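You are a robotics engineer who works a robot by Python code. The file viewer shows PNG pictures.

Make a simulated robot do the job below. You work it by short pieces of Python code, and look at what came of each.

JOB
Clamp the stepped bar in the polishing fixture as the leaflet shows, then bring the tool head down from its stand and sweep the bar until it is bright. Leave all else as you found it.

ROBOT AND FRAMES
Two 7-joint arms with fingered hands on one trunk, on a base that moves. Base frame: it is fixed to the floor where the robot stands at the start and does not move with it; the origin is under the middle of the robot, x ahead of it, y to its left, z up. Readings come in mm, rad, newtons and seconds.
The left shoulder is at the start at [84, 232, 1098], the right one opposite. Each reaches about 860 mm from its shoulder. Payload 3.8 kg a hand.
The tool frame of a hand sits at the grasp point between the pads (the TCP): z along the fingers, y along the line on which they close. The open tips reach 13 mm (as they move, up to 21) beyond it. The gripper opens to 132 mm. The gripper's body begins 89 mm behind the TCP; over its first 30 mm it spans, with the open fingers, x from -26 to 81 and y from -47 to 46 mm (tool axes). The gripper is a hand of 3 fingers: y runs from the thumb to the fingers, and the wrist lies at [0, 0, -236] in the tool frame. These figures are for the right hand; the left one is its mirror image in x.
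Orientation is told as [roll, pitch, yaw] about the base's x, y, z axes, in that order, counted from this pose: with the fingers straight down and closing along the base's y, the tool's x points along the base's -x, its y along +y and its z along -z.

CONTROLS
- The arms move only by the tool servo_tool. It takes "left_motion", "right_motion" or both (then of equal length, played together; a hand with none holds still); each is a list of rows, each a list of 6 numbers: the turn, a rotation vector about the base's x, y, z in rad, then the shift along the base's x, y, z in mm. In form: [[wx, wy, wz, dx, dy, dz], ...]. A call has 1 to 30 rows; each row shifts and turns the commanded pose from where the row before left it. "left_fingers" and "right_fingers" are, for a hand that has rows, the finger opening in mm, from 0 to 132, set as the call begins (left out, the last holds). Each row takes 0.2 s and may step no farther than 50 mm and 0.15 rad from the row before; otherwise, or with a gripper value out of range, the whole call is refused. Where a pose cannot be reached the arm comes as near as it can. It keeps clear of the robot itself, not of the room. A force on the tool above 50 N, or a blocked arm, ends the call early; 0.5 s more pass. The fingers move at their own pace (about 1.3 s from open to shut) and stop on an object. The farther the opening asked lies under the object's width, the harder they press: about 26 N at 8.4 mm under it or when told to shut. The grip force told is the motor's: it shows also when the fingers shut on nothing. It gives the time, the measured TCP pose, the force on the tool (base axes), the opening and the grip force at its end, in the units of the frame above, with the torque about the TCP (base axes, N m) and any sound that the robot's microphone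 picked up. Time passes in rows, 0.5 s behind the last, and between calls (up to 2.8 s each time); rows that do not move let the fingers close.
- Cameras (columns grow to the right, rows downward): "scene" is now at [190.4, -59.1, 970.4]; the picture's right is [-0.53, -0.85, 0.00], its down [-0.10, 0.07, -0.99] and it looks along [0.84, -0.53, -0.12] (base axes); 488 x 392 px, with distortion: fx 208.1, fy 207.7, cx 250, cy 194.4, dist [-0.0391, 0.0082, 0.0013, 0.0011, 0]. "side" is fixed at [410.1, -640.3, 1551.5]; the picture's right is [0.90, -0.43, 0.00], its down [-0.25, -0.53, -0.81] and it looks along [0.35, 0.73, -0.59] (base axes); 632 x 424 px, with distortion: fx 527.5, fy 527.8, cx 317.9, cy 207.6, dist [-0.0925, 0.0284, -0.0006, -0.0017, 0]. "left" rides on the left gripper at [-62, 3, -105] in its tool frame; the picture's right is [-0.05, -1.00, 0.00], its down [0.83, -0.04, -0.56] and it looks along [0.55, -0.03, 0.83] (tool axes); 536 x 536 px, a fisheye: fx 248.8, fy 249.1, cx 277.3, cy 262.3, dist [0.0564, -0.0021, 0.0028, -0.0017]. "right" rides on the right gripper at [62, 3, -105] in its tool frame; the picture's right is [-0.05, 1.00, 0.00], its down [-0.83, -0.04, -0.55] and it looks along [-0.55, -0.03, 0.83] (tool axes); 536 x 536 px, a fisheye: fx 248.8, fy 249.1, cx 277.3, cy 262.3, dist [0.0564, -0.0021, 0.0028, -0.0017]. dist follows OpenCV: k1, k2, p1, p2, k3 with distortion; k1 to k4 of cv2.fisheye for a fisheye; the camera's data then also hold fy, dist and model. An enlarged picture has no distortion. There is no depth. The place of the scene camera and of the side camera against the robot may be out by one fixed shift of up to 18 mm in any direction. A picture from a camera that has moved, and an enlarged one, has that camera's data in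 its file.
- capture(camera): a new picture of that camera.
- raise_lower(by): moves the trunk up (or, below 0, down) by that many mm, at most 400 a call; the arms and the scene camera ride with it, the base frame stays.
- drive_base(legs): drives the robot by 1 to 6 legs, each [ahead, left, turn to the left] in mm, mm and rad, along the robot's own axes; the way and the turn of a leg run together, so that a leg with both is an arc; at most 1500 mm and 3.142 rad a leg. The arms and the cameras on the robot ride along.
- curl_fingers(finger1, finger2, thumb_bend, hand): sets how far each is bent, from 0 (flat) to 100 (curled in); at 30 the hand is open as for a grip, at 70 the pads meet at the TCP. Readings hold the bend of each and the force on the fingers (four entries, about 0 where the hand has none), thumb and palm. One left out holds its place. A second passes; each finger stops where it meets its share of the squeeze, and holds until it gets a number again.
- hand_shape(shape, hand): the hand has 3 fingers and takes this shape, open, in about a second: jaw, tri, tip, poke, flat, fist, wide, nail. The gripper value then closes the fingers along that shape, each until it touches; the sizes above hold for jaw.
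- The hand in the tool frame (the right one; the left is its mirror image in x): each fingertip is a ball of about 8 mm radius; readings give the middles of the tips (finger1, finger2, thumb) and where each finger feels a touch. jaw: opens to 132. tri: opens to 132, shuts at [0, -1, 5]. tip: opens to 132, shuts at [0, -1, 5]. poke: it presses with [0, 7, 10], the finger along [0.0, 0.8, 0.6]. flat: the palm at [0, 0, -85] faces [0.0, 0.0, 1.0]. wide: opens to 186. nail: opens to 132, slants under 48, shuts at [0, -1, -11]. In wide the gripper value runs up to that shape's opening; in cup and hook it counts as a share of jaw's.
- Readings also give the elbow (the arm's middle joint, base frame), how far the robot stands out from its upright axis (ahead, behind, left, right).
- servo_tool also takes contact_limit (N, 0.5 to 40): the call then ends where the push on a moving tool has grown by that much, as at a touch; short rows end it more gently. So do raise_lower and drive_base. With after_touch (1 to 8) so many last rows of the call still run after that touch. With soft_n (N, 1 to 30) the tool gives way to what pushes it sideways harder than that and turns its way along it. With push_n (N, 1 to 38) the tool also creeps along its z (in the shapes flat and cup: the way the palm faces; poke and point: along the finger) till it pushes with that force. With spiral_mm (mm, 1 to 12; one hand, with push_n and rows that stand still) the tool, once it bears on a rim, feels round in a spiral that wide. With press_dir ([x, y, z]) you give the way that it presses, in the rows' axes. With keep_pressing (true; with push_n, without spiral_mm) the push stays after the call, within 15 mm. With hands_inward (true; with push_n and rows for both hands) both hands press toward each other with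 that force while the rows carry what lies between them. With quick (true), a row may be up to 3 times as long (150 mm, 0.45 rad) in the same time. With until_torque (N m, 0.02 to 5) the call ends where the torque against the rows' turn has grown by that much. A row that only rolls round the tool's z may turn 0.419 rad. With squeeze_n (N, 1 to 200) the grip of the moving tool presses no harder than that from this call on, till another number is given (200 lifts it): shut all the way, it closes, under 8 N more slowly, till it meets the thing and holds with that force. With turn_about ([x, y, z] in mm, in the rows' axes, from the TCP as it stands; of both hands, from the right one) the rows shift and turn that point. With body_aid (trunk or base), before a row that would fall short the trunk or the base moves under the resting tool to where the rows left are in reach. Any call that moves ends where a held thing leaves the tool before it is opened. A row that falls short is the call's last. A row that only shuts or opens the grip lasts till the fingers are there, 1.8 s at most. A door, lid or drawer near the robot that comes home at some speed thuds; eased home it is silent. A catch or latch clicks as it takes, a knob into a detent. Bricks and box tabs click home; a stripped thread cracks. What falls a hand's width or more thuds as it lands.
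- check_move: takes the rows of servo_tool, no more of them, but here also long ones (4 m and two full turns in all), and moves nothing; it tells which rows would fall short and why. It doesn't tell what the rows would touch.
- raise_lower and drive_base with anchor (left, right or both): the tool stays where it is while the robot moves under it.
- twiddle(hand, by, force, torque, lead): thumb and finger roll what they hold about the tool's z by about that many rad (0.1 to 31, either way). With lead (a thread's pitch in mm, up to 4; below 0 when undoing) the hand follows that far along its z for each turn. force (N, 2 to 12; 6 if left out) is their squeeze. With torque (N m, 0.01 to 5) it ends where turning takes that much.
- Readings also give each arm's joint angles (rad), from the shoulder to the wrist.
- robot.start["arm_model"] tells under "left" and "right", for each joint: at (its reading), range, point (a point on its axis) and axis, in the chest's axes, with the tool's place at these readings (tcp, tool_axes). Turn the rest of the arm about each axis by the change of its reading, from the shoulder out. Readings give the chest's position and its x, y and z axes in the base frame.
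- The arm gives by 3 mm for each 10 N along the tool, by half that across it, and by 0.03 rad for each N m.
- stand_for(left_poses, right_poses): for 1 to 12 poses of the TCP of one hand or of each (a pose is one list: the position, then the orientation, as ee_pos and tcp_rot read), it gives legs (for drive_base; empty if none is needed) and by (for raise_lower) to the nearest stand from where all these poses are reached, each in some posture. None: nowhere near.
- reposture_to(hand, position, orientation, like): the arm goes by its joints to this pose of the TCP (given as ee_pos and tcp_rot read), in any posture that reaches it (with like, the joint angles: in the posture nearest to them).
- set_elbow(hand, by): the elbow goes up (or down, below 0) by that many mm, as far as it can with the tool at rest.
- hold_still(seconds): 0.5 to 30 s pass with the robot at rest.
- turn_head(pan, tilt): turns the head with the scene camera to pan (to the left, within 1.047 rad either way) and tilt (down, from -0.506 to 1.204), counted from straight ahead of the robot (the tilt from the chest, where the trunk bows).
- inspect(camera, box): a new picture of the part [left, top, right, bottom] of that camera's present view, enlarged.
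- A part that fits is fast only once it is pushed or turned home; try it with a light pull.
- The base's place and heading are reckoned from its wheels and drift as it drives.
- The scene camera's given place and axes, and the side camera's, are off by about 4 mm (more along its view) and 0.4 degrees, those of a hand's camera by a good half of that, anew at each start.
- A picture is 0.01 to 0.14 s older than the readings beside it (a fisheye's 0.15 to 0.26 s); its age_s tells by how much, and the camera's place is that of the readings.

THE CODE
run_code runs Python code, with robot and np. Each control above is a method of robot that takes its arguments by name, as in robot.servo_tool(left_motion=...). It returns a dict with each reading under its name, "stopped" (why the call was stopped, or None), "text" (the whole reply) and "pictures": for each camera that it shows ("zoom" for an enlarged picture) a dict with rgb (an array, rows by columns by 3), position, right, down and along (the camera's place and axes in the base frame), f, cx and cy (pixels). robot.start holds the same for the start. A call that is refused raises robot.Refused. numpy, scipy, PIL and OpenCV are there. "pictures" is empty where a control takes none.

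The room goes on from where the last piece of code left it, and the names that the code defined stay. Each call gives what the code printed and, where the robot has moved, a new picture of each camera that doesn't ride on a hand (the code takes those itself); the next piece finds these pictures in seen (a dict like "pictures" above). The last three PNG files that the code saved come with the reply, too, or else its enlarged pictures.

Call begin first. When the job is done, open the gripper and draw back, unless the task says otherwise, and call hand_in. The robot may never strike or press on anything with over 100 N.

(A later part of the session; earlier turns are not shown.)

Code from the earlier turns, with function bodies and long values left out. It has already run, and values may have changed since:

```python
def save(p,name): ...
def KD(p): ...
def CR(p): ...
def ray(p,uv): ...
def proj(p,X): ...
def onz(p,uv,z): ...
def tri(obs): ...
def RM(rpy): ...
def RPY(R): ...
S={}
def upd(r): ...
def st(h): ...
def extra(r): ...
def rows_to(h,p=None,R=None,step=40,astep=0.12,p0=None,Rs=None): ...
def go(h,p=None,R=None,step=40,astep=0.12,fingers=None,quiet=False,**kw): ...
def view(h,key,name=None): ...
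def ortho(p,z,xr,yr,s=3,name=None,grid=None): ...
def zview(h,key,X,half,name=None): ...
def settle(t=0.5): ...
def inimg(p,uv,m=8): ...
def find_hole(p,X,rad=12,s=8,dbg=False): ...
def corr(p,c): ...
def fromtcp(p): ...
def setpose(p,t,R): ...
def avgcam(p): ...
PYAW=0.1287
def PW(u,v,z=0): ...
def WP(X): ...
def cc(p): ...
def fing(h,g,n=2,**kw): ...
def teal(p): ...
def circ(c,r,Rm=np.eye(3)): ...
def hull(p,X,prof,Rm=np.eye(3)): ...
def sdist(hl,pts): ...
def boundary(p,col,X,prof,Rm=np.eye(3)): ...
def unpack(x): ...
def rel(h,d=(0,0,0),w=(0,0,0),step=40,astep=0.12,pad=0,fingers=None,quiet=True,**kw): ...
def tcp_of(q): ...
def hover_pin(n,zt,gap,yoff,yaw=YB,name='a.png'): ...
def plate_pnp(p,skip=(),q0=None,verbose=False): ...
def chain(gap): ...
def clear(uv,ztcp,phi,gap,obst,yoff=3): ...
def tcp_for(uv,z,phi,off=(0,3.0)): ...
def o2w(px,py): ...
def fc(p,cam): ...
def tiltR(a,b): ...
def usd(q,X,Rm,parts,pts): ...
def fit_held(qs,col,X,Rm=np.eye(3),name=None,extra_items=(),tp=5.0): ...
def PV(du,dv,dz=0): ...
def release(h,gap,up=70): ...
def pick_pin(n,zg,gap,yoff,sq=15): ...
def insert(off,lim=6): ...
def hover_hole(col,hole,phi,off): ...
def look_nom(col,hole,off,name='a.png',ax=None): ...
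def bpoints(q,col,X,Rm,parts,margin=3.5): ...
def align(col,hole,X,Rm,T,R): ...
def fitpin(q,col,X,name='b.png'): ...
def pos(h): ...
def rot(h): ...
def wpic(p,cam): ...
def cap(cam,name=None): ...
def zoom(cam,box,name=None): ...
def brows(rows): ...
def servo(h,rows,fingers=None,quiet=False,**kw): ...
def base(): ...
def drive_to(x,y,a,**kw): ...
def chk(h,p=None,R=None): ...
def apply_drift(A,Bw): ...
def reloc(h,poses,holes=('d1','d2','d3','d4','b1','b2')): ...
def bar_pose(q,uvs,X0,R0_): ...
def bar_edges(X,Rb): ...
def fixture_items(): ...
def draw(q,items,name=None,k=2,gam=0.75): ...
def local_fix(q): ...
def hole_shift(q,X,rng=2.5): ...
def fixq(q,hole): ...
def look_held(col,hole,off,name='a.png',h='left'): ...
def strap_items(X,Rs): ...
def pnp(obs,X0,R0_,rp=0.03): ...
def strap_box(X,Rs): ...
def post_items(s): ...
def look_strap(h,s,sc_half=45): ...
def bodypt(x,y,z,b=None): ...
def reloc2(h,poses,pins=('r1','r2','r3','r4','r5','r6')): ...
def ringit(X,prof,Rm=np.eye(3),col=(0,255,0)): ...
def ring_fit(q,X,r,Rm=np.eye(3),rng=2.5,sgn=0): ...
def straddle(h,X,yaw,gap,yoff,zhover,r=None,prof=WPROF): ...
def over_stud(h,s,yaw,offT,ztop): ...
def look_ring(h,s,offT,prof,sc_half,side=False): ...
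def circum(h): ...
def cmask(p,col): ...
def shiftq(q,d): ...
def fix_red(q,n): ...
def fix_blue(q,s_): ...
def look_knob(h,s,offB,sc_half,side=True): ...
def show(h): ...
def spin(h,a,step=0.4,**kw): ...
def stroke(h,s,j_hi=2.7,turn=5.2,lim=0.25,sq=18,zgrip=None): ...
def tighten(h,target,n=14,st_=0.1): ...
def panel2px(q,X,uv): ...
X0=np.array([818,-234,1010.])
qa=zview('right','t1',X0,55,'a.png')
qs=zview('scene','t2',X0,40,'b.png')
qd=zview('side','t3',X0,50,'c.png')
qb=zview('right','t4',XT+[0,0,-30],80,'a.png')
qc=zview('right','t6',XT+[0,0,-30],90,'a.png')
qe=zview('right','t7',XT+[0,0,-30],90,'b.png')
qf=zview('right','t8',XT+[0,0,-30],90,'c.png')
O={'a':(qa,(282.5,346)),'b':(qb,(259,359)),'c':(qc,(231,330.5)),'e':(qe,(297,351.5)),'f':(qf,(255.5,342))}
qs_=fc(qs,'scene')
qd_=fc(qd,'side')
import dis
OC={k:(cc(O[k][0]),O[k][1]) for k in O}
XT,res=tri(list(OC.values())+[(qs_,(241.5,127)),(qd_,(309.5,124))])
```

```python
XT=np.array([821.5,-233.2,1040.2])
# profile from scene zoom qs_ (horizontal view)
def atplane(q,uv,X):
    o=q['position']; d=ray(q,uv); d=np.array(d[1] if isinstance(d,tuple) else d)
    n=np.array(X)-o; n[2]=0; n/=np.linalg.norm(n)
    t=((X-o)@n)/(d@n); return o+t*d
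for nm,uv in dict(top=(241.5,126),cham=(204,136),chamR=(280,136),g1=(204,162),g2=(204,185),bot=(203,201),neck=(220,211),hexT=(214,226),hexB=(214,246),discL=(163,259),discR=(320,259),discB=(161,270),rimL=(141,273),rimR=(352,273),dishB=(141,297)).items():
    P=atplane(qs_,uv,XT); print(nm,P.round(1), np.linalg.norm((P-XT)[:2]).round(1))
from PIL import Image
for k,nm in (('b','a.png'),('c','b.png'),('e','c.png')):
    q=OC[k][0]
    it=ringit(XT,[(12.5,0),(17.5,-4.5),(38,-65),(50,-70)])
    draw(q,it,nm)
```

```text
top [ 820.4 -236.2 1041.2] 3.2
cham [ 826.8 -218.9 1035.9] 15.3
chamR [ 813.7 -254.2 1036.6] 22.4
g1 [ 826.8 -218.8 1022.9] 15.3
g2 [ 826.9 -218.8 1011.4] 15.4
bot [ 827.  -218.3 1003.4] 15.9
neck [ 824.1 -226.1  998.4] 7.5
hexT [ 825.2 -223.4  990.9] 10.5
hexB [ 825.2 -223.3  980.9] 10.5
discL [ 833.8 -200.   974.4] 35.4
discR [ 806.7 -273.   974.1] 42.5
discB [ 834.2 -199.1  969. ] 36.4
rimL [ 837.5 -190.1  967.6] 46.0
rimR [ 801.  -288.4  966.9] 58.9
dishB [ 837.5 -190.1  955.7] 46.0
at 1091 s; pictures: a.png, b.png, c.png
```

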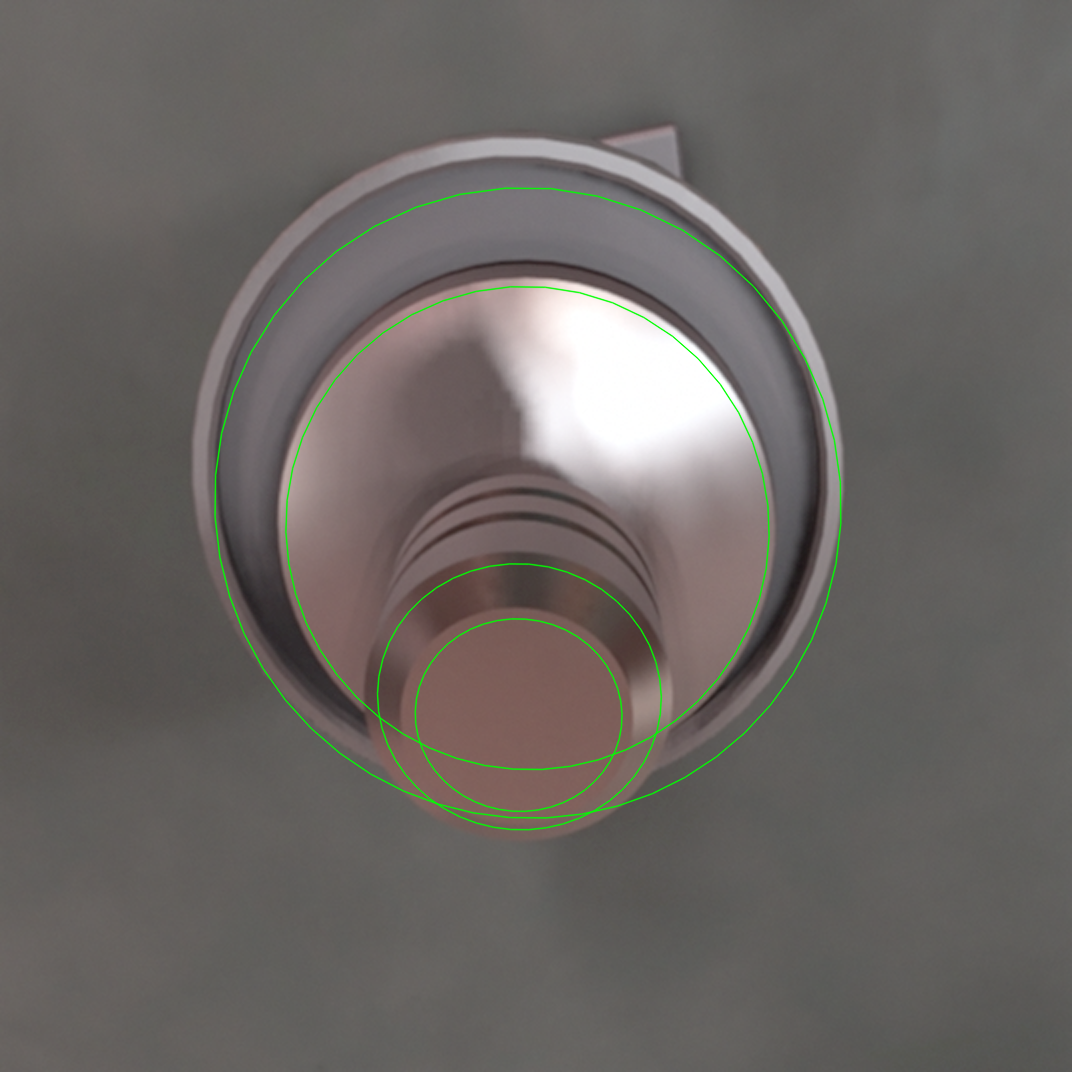

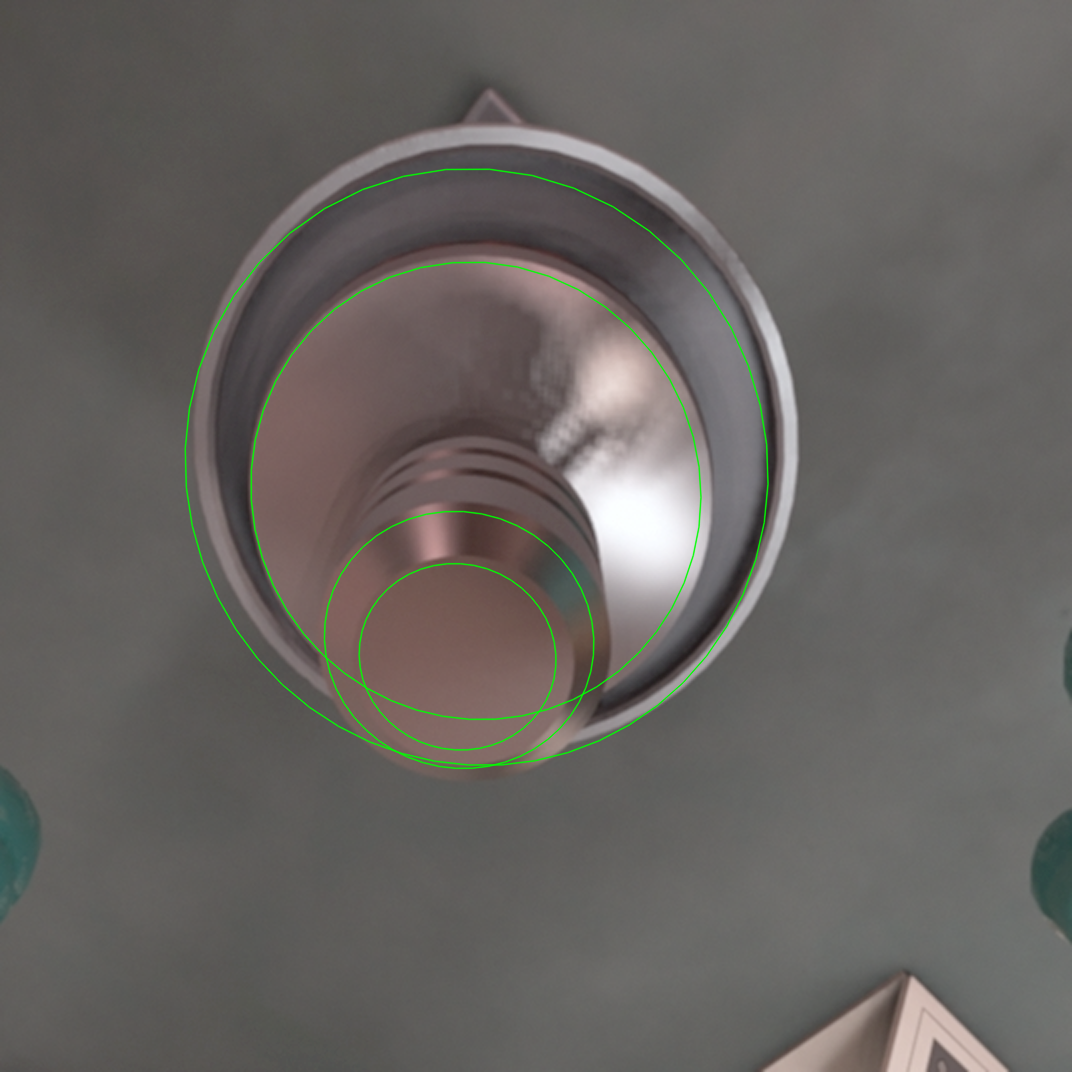

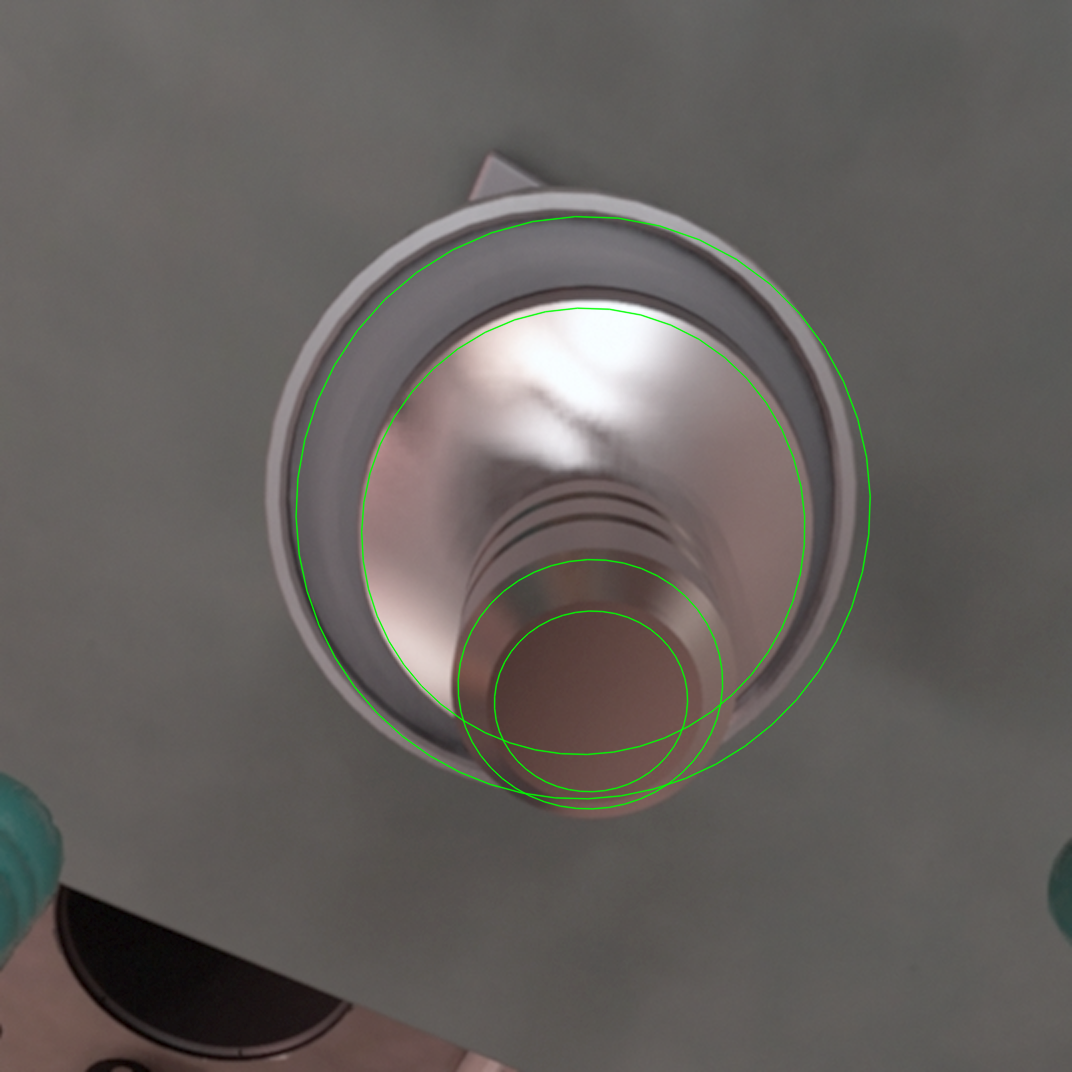

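```python
XD,_=None,None
for k in 'bcef':
    q=OC[k][0]
    try: print(k, ring_fit(q,np.array([815.,-234,967.5]),51.5,rng=3))
    except Exception as e: print(e)
yaw=0.13
G=XT+np.array([np.sin(yaw),-np.cos(yaw),0])*1.4; G[2]=1016.5
go('right',G+[0,0,55],[0,0,yaw],fingers=80); settle(0.6)
go('right',G+[0,0,45],[0,0,yaw]); settle(0.5); print(pos('right')-G)
go('right',G,[0,0,yaw],step=15,contact_limit=5); settle(0.5); print(pos('right')-G)
q=view('right','g0','a.png')
zview('scene','t9',X0,40,'b.png')
```

```text
b (array([ 817.25, -234.75,  967.5 ]), np.float32(18.327997))
c (array([ 816.75, -233.75,  967.5 ]), np.float32(21.194555))
e (array([ 817.75, -234.25,  967.5 ]), np.float32(21.037891))
f (array([ 817.25, -235.5 ,  967.5 ]), np.float32(16.551477))
right t 1091.5 p [ 822.608 -232.883 1069.7  ] rpy [0.005, 0.0, 0.15] F [-0.2, -0.2, -0.2] T [0.01, 0.0, -0.01] gap 84.7 gf 5.4 stop None
right t 1092.7 p [ 820.346 -236.444 1062.5  ] rpy [0.001, -0.003, 0.15] F [-0.7, -0.3, -0.4] T [-0.01, -0.01, -0.03] gap 79.4 gf 0.1 stop None
[-1.232 -1.658 46.   ]
right t 1095.4 p [ 821.11  -232.757 1017.7  ] rpy [0.0, 0.004, 0.15] F [-0.2, 0.0, 0.7] T [-0.01, 0.02, 0.04] gap 79.4 gf 0.2 stop None
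[-0.575  1.631  1.2  ]
at 1096 s; pictures: scene, side, a.png, b.png
```

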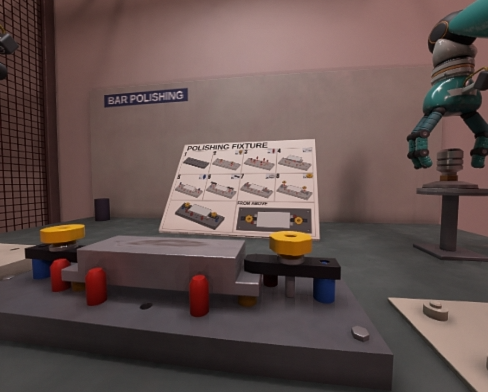

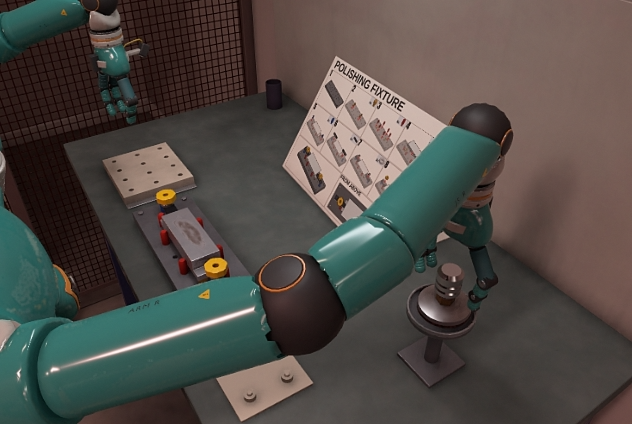

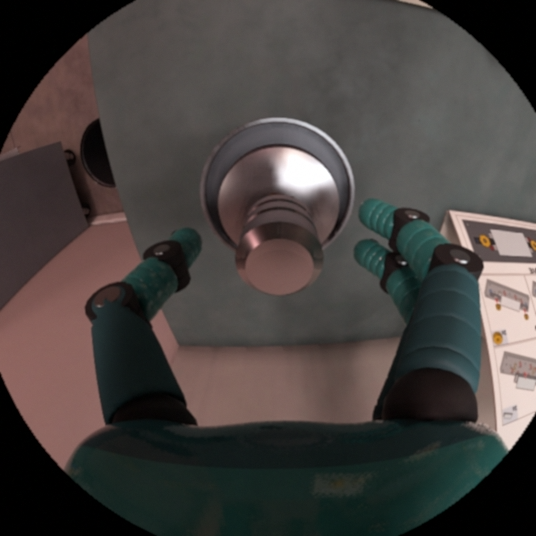

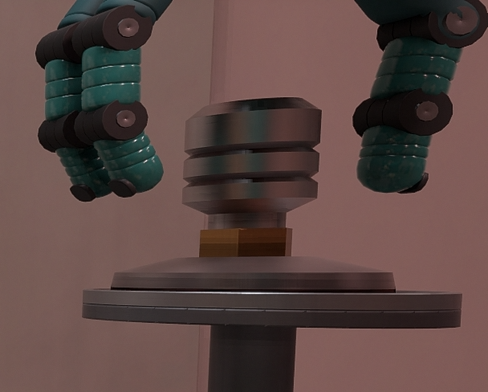

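```python
XD=np.array([817.2,-234.5,967.5])
rel('right',G-pos('right'),pad=2); settle(0.5); print(pos('right')-G, RPY(rot('right')))
fing('right',20,8,squeeze_n=5); print(S['right_finger forces'],S['right_ft_force'],S['right_finger_gap'])
fing('right',0,5,squeeze_n=200); print(S['right_finger forces'],S['right_ft_force'],S['right_finger_gap'],S['right_grasp_force'])
print(S['right_fingertips'], circum('right'), S.get('right_touch'))
TG=pos('right').copy(); RG=rot('right').copy()
q=view('right','g1','a.png')
zview('scene','t9',X0,40,'b.png')
```

```text
[ 0.586 -0.589 -1.8  ] [0.001 0.004 0.132]
right t 1099.7 p [ 822.275 -234.777 1014.5  ] rpy [0.001, 0.004, 0.149] F [-0.9, 0.9, -0.7] T [0.04, 0.01, 0.02] gap 29.7 gf 5.2 stop None
[1.8, 2.1, 0.0, 0.0, 2.8, 0.1] [-0.9, 0.9, -0.7] 29.7
right t 1101.1 p [ 822.268 -235.177 1014.1  ] rpy [0.006, 0.005, 0.148] F [-0.1, 1.2, 0.1] T [0.12, 0.01, 0.02] gap 28.2 gf 26.1 stop None
[12.0, 11.6, 0.1, 0.0, 22.9, 0.0] [-0.1, 1.2, 0.1] 28.2 26.1
[[12.5, 21.3, 5.3], [-11.1, 21.1, 5.0], [0.3, -20.8, 2.3]] (array([0.864, 1.854]), np.float64(22.66129018706526)) [[8.3, 16.5, 5.1], [-8.3, 16.4, 5.7], [-0.6, -14.5, 2.7]]
at 1101 s; pictures: scene, side, a.png, b.png
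```

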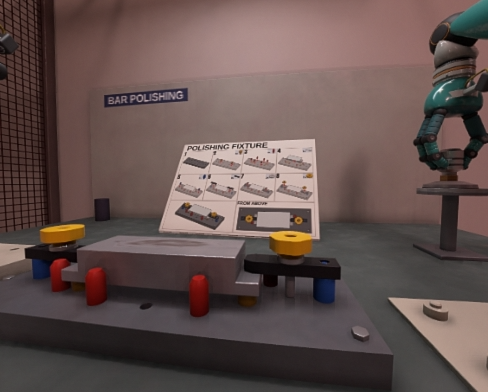

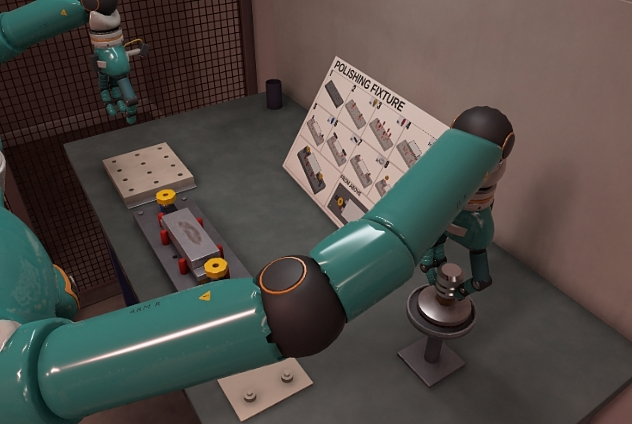

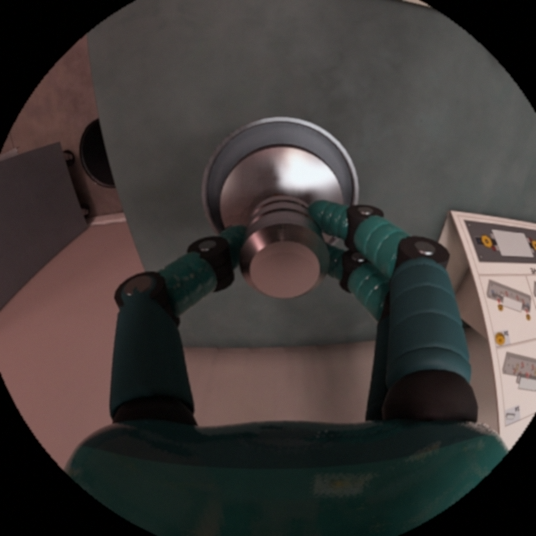

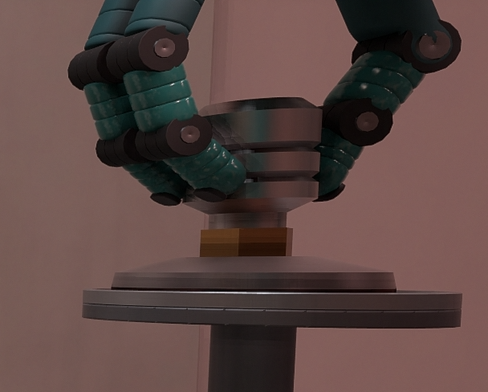

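```python
rel('right',[0,0,12],step=4,pad=3); show('right'); print(S.get('right_mean force'))
rel('right',[0,0,33],step=11,pad=3); settle(1.0); print(pos('right'),S['right_ft_force'],S['right_wrist_torque'],S['right_finger_gap'],S['right_fingertips'])
q=view('right','g2','a.png')
qz=zview('scene','t10',X0+[0,0,15],50,'b.png')
```

```text
z 159.3 uv [-441.798  234.977] yaw 0.13 j7 -1.293 F [-0.6, 0.2, -4.0] T [-0.04, 0.02, 0.01] gap 27.9 None
[0.11, 0.15, -4.09]
[ 823.459 -235.698 1061.2  ] [0.2, -0.2, -4.8] [0.01, 0.03, 0.02] 27.9 [[12.5, 21.3, 5.3], [-11.1, 21.1, 5.0], [0.3, -20.8, 2.3]]
at 1105 s; pictures: scene, side, a.png, b.png
```

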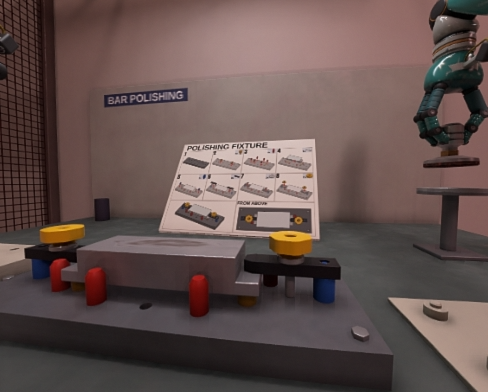

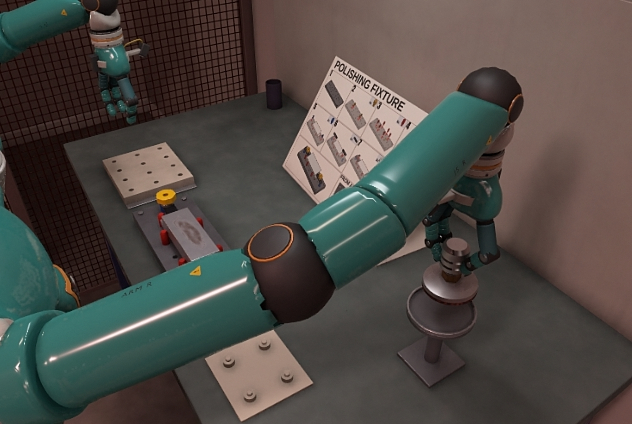

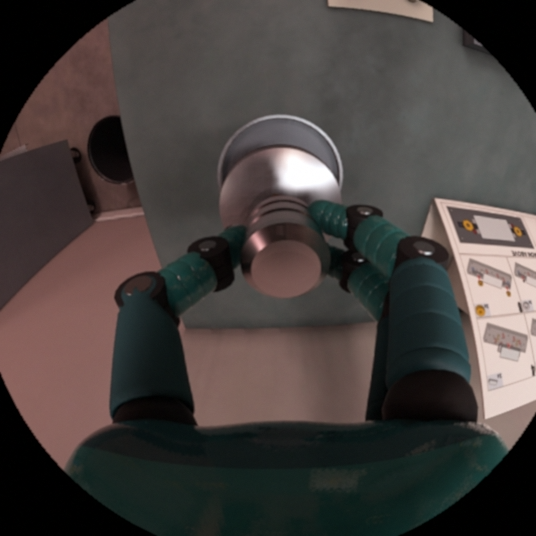

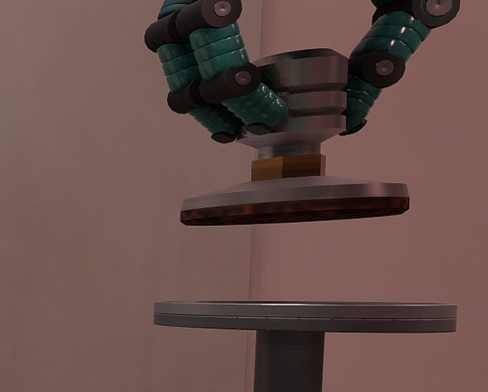

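```python
go('right',[690,-215,1060],[0,0,PYAW],step=25)
go('right',PW(0,0,46+52.6+45),[0,0,PYAW],step=25)
r=robot.turn_head(pan=0.7,tilt=0.2); upd(r)
settle(0.8); show('right')
qz=zview('scene','p0',PW(0,0,80),110,'a.png')
q=view('right','p1','b.png')
```

```text
right t 1106.4 p [ 688.407 -214.364 1059.   ] rpy [-0.003, 0.0, 0.143] F [0.5, 0.1, -4.1] T [0.01, 0.04, -0.02] gap 27.9 gf 26.3 stop None
right t 1110.3 p [ 534.062  172.557 1009.8  ] rpy [-0.001, -0.003, 0.143] F [0.2, -0.4, -4.1] T [-0.04, 0.02, 0.01] gap 27.2 gf 26.1 stop None
  z 143.5 uv [-0.615  1.258] yaw 0.13 j7 -0.038 F [-0.2, 0.1, -4.6] T [0.01, 0.03, -0.01] gap 27.2 None
at 1112 s; pictures: scene, side, a.png, b.png
```

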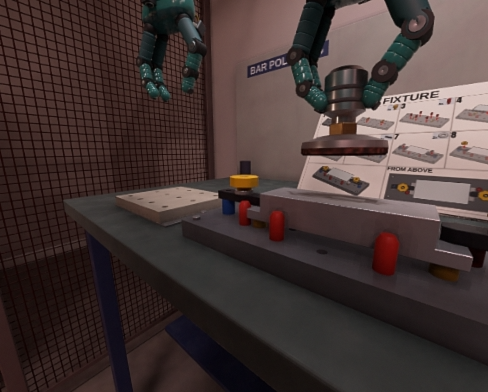

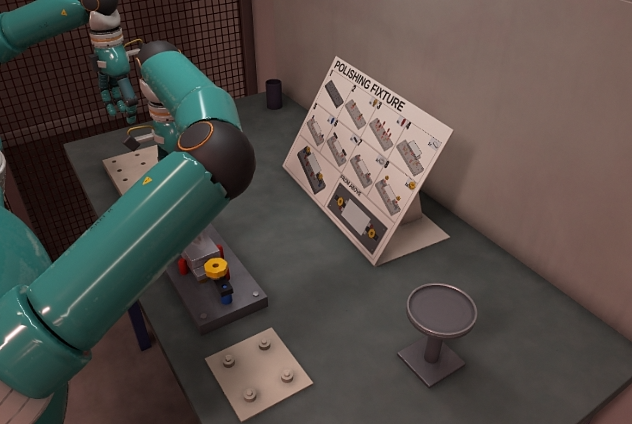

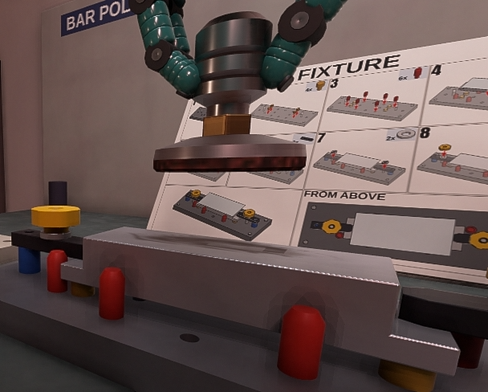

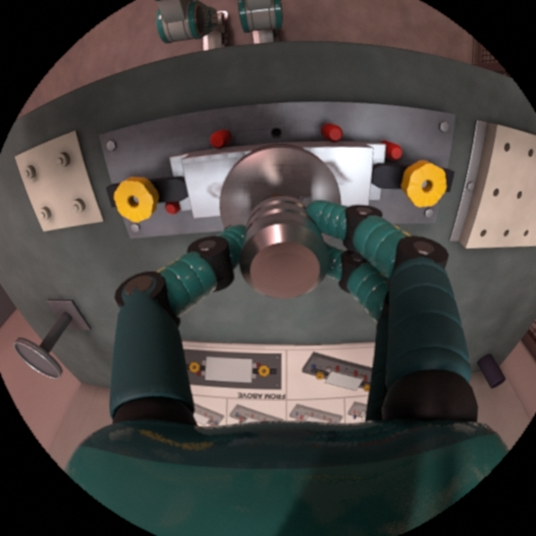

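```python
r=robot.turn_head(pan=0.4,tilt=0.2); upd(r)
qz=fc(zview('scene','p0',PW(0,0,80),110,None),'scene')
C=pos('right')+rot('right')@np.array([0,2.,0])
it=ringit(C,[(14,26),(19,21),(40,-40),(40,-52.6)])
it2=it
draw(qz,it,'a.png')
qh=cc(zview('right','p2',C+[0,0,-30],130,None)); draw(qh,it,'b.png')
go('right',PW(-2,0,46+52.6+10),[0,0,PYAW],step=20); settle(0.4); show('right')
rel('right',[0,0,-16],step=1.5,contact_limit=3); settle(0.5); show('right')
qz=fc(zview('scene','p3',PW(0,0,60),110,'c.png'),'scene')
```

```text
right t 1114.5 p [535.525 170.432 974.3  ] rpy [-0.002, 0.003, 0.141] F [-0.4, -0.2, -5.0] T [0.01, 0.0, 0.01] gap 27.2 gf 26.3 stop None
Traceback (most recent call last):
  File "code129", line 8, in <module>
    go('right',PW(-2,0,46+52.6+10),[0,0,PYAW],step=20); settle(0.4); show('right')
                                                        ~~~~~~^^^^^
  File "code9", line 2, in settle
    def settle(t=0.5): return upd(robot.hold_still(seconds=t))
                                  ~~~~~~~~~~~~~~~~^^^^^^^^^^^
Refused: 0.4 is not a number from 0.5 to 30
at 1114 s; pictures: scene, side, a.png, b.png
```

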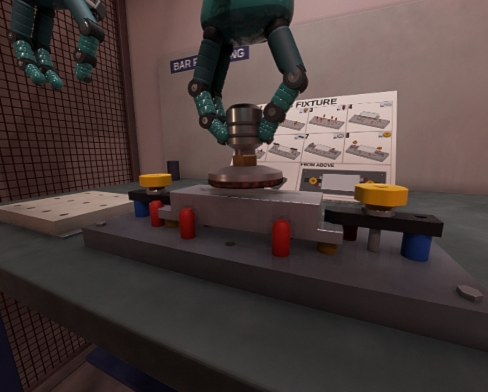

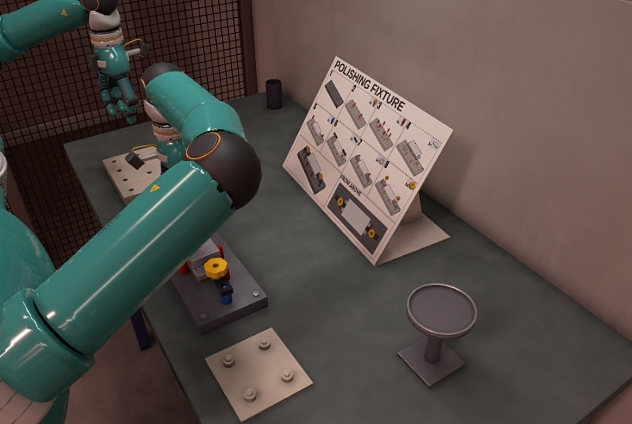

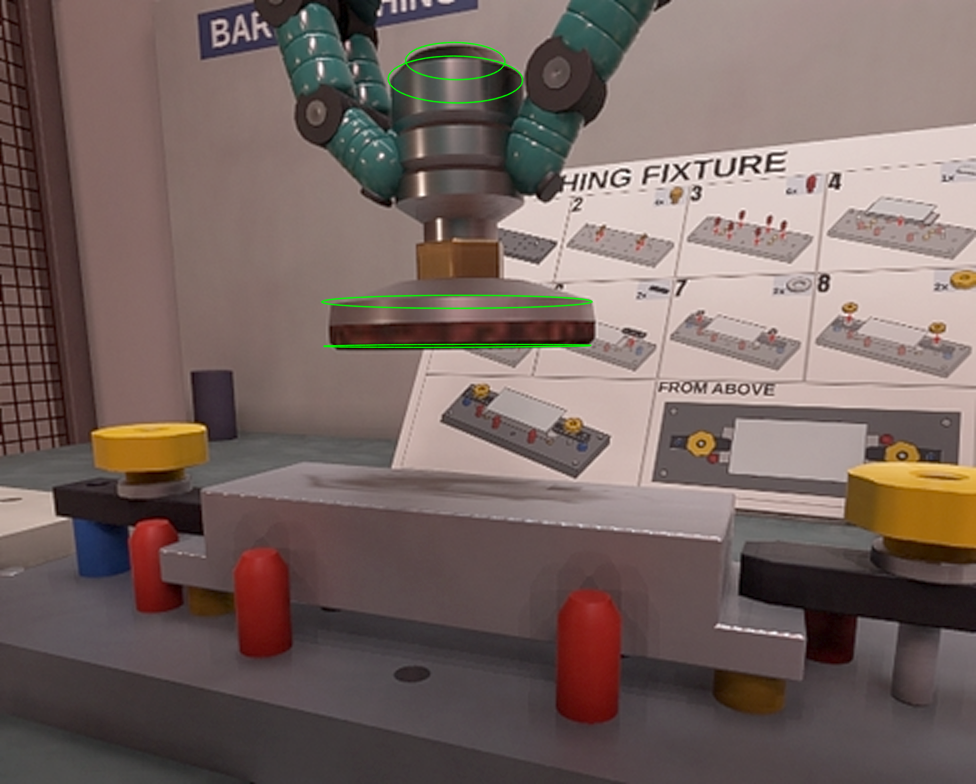

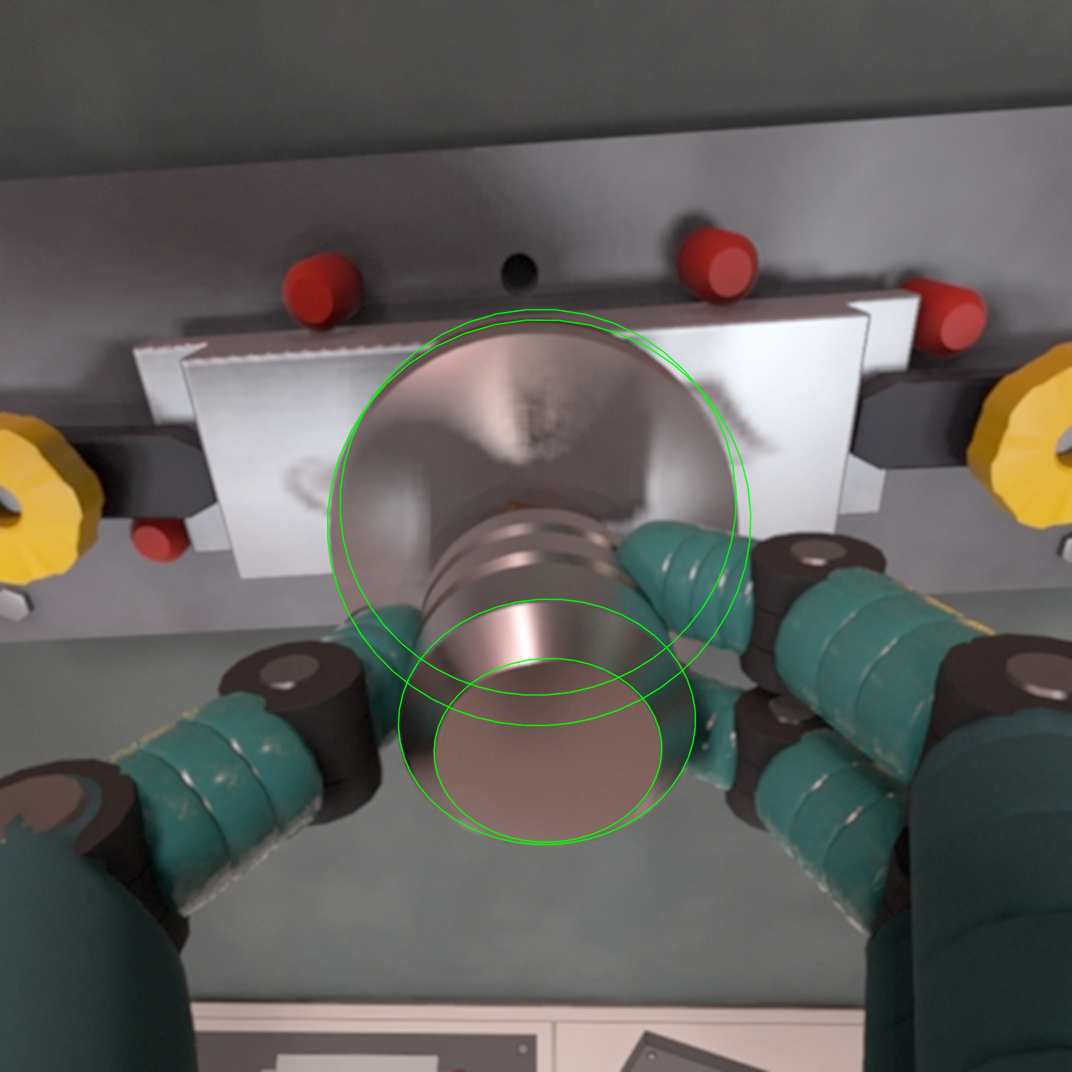

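```python
settle(0.5); show('right')
rel('right',[0,0,-16],step=1.5,contact_limit=3); settle(0.5); show('right')
servo('right',[[0]*6]*6,push_n=8,quiet=True); show('right'); print(S['text'][:900])
qz=fc(zview('scene','p3',PW(0,0,60),110,'c.png'),'scene')
```

```text
z 107.8 uv [-2.599  2.381] yaw 0.12 j7 -0.019 F [-0.7, 0.1, -4.0] T [-0.04, -0.01, 0.01] gap 27.2 None
right t 1117.2 p [533.522 170.266 965.5  ] rpy [-0.001, 0.003, 0.141] F [0.7, -0.1, -2.9] T [0.01, -0.04, -0.03] gap 27.2 gf 26.2 stop stopped in row 9 (right hand): the force on the tool changed by as much as was asked; the commanded pose now lies on the row's line, as far along as the tool got
  z 99.0 uv [-2.477  0.176] yaw 0.12 j7 -0.01 F [-0.7, 0.3, -2.4] T [0.05, 0.01, -0.01] gap 27.2 None
  z 98.5 uv [-2.393  0.289] yaw 0.13 j7 -0.009 F [0.2, -2.2, 3.4] T [0.09, 0.01, 0.01] gap 27.4 None
time: 1119.1
left_ee_pos: [465.6, 434.9, 1060.0]
left_tcp_rot: [0.001, -0.002, 0.321]
left_ft_force: [-0.5, 0.0, -0.1]
left_mean force: [0.14, 0.21, 0.14]
left_wrist_torque: [0.01, -0.04, 0.0]
left_finger_gap: 48.6
left_grasp_force: 0.0
left_shape: jaw
left_bend: [55.0, 55.0, 55.0]
left_finger forces: [0.1, 0.1, 0.0, 0.0, 0.1, 0.0]
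left_fingertips: [[-11.7, 31.6, 5.0], [12.3, 31.5, 4.7], [-0.3, -33.9, 4.1]]
left_joint angles: [1.712, 1.897, -0.728, 1.96, -1.093, 1.913, -0.719]
left_elbow: [215.1, 551.9, 1186.9]
right_ee_pos: [525.0, 176.9, 965.0]
right_tcp_rot: [0.005, 0.002, 0.143]
right_ft_force: [0.2, -2.2, 3.4]
right_mean force: [-0.26, -1.34, 3.0]
right_wrist_torque: [0.09, 0.01, 0.01]
right_finger_gap: 27.4
right_grasp_force: 26.1
right_shape: jaw
right_bend: [63.0, 63.0, 62.0]
right_finger forces: [14.1, 13.4, 0.1, 0.0, 24.2, 0.1]
right_fingertips: [[11.9, 20.3, 4.3], [-11.9, 19.4
at 1119 s; pictures: scene, side, c.png
```

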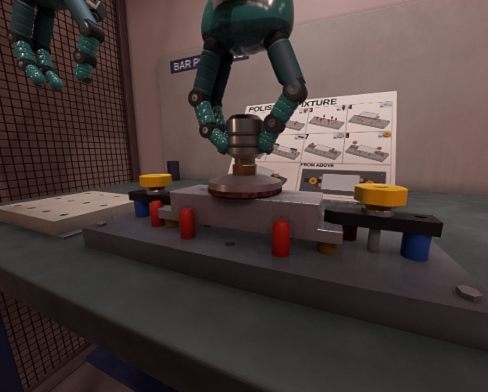

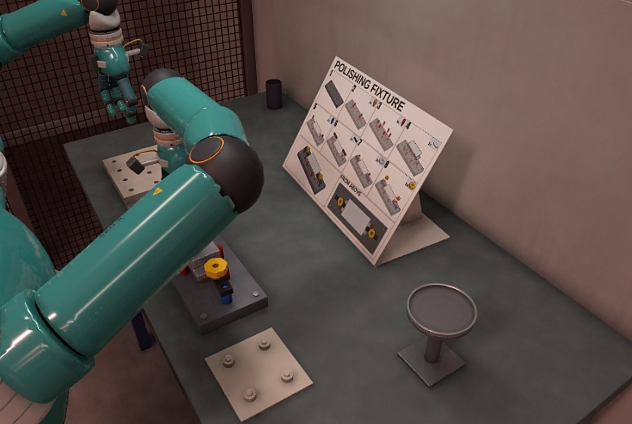

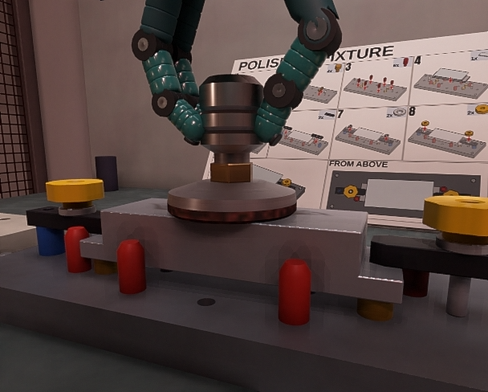

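```python
def urows(du,dv=0,step=10):
    n=max(1,int(np.ceil(np.hypot(du,dv)/step)))
    return [list(np.r_[0,0,0,PV(du/n,dv/n,0)])]*n
def rep():
    w=WP(pos('right')); print('uvz',np.round(w,1),'F',S['right_ft_force'],'T',S['right_wrist_torque'],'gap',S['right_finger_gap'],S['right_finger forces'],S['right_fingertips'],S['stopped'], [l for l in S['text'].split('\n') if 'sound' in l or 'hear' in l])
servo('right',urows(45,step=7.5),push_n=8,quiet=True); rep()
zview('scene','p4',PW(0,0,60),110,'a.png')
servo('right',urows(-90,step=7.5),push_n=8,quiet=True); rep()
zview('scene','p5',PW(0,0,60),110,'b.png')
zview('right','p6',PW(0,0,46),140,'c.png')
```

```text
uvz [43.   0.2 99.8] F [0.7, -2.2, 1.8] T [0.11, -0.02, -0.01] gap 27.5 [13.8, 13.6, 0.0, 0.0, 25.1, 0.0] [[11.9, 20.3, 4.3], [-11.9, 19.4, 3.9], [0.7, -20.8, 2.5]] None []
uvz [-46.   -0.1  99.1] F [-0.2, 2.2, 3.2] T [0.21, 0.04, 0.01] gap 28.0 [15.1, 15.6, 0.0, 0.1, 24.0, 0.0] [[11.9, 20.3, 4.3], [-11.9, 19.4, 3.9], [0.7, -20.8, 2.5]] None []
at 1124 s; pictures: scene, side, a.png, b.png, c.png
```

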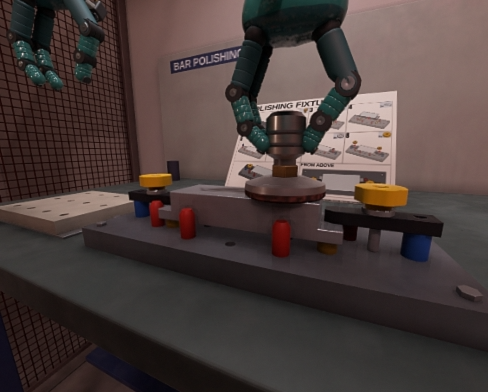

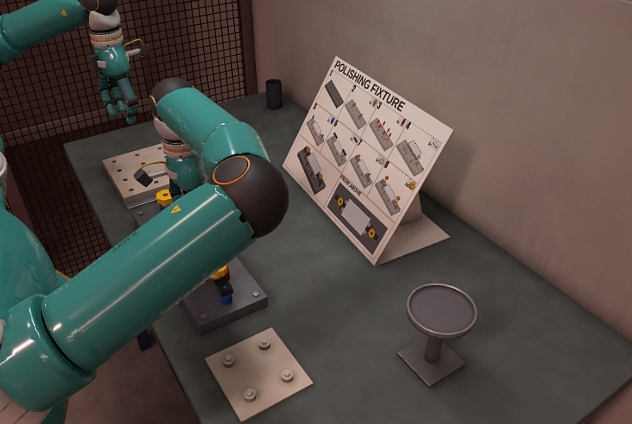

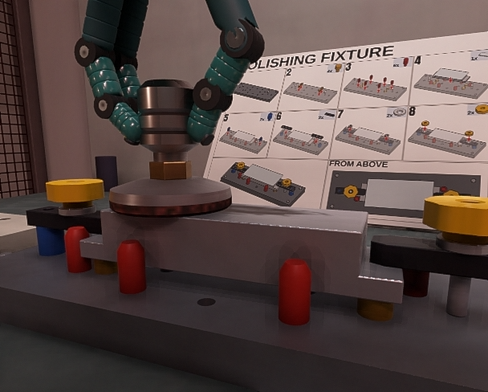

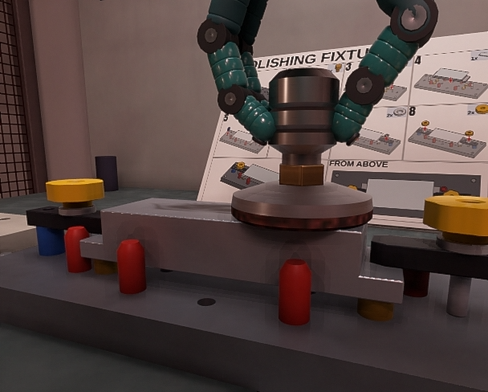

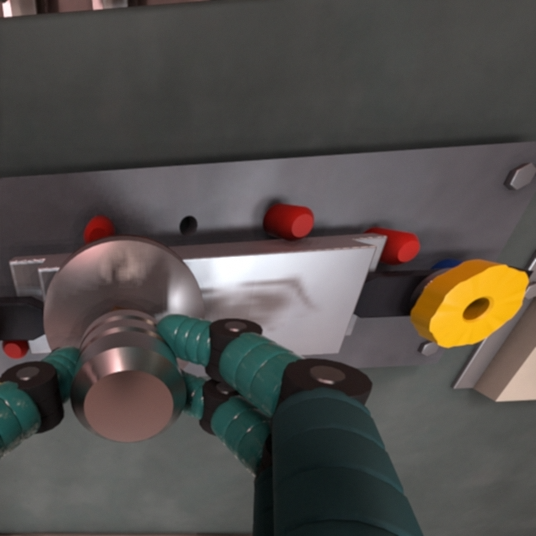

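```python
def cop():
    F=np.array(S['right_ft_force']);T=np.array(S['right_wrist_torque']); N=F[2]+4.2
    # contact at r=(x,y,-0.0526): Tx=y*N+0.0526*Fy ; Ty=-0.0526*Fx-x*N
    y=(T[0]-0.0526*F[1])/N*1000; x=-(T[1]+0.0526*F[0])/N*1000
    return round(N,1),round(x,1),round(y,1)
servo('right',urows(44,step=9),push_n=10,quiet=True); rep(); print(cop())
ax=PV(0,1,0)
servo('right',[list(np.r_[ax*0.005,0,0,0])]*3+[[0]*6]*3,push_n=10,quiet=True,turn_about=[0,0,-52]); rep(); print(cop(),RPY(rot('right')))
servo('right',urows(20,step=7),push_n=12,quiet=True); rep(); print(cop())
servo('right',urows(-40,step=7),push_n=12,quiet=True); rep(); print(cop())
servo('right',urows(20,step=7),push_n=12,quiet=True); rep(); print(cop())
zview('scene','p4',PW(0,0,55),70,'a.png')
```

```text
uvz [-3.9  0.1 98.3] F [0.0, -2.5, 5.3] T [0.19, 0.01, 0.0] gap 28.3 [13.9, 14.1, 0.0, 0.0, 25.4, 0.0] [[11.9, 20.3, 4.3], [-11.9, 19.4, 3.9], [0.7, -20.8, 2.5]] None []
(np.float64(9.5), np.float64(-1.1), np.float64(33.8))
uvz [-3.5  0.1 98.1] F [-0.2, -1.1, 5.3] T [0.12, 0.03, -0.02] gap 28.3 [14.1, 14.3, 0.0, 0.1, 24.6, 0.0] [[11.9, 20.3, 4.3], [-11.9, 19.4, 3.9], [0.7, -20.8, 2.5]] None []
(np.float64(9.5), np.float64(-2.1), np.float64(18.7)) [0.013 0.005 0.128]
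uvz [16.   0.8 98.6] F [-0.3, -4.2, 8.4] T [0.01, 0.0, -0.02] gap 27.9 [13.9, 13.5, 0.1, 0.0, 26.9, 0.0] [[11.9, 20.3, 4.3], [-11.9, 19.4, 3.9], [0.7, -20.8, 2.5]] None []
(np.float64(12.6), np.float64(1.3), np.float64(18.3))
uvz [-20.7   0.1  97.7] F [0.6, 4.7, 7.8] T [0.11, 0.03, -0.03] gap 28.0 [16.2, 16.9, 0.1, 0.0, 23.6, 0.0] [[12.3, 20.0, 4.7], [-11.9, 19.4, 3.9], [0.7, -20.8, 2.5]] None []
(np.float64(12.0), np.float64(-5.1), np.float64(-11.4))
uvz [-5.4  0.2 97.1] F [0.1, -3.8, 7.8] T [0.03, -0.02, 0.01] gap 28.8 [14.7, 13.7, 0.0, 0.0, 27.4, 0.0] [[12.3, 19.7, 4.6], [-12.4, 18.9, 3.8], [0.7, -20.8, 2.5]] None []
(np.float64(12.0), np.float64(1.2), np.float64(19.2))
at 1130 s; pictures: scene, side, a.png
```

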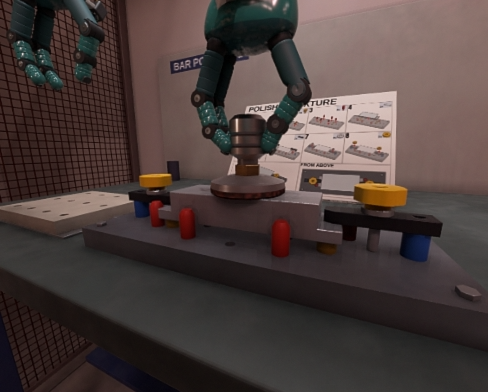

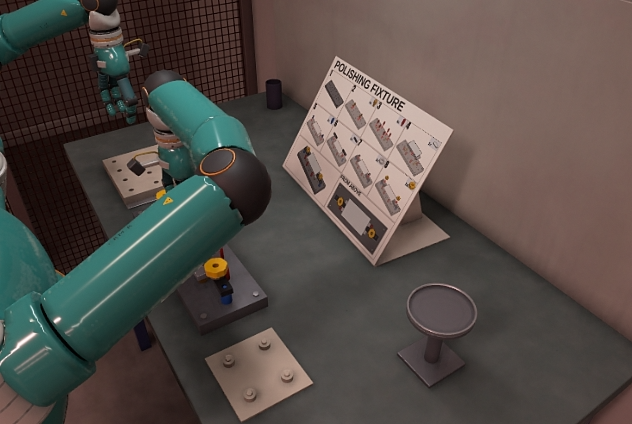

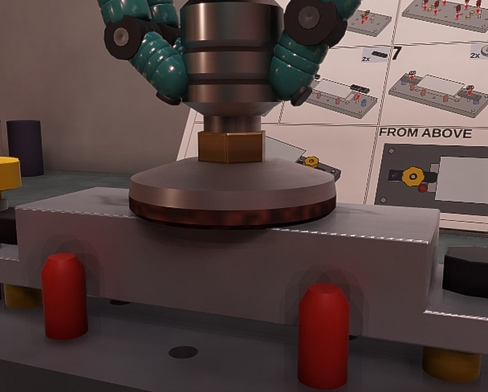

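```python
def sweep(n,F=12,A=50,v=0,step=12.5,verbose=True):
    for i in range(n):
        w=WP(pos('right'))
        rows=urows(A-2-w[0],v-w[1],step)+urows(-2*A,0,step)
        servo('right',rows,push_n=F,quiet=True)
        w=WP(pos('right'))
        if verbose: print(np.round(w,1),S['right_ft_force'],cop(),S['right_finger_gap'],RPY(rot('right')),S['stopped'])
        if S['stopped'] or w[2]<92 or w[2]>103 or S['right_finger_gap']<24: print('halt'); return False
    return True
sweep(4)
qh=cc(zview('right','p6',PW(20,0,46),100,'c.png'))
zview('scene','p5',PW(0,0,60),110,'b.png')
```

```text
[-47.9  -1.4  97.2] [-1.2, 2.7, 9.4] (np.float64(13.6), np.float64(4.6), np.float64(-6.0)) 29.1 [0.02  0.003 0.126] None
[-52.8   1.4  96.9] [-1.2, 2.5, 11.3] (np.float64(15.5), np.float64(1.5), np.float64(0.5)) 29.1 [0.022 0.001 0.126] None
[-50.7  -1.3  97.5] [0.0, 4.4, 6.9] (np.float64(11.1), np.float64(-1.8), np.float64(-12.7)) 28.4 [0.02  0.003 0.126] None
[-53.9  -1.2  97.9] [-1.6, 2.6, 8.6] (np.float64(12.8), np.float64(2.7), np.float64(-9.1)) 27.7 [0.017 0.003 0.129] None
at 1144 s; pictures: scene, side, c.png, b.png
```

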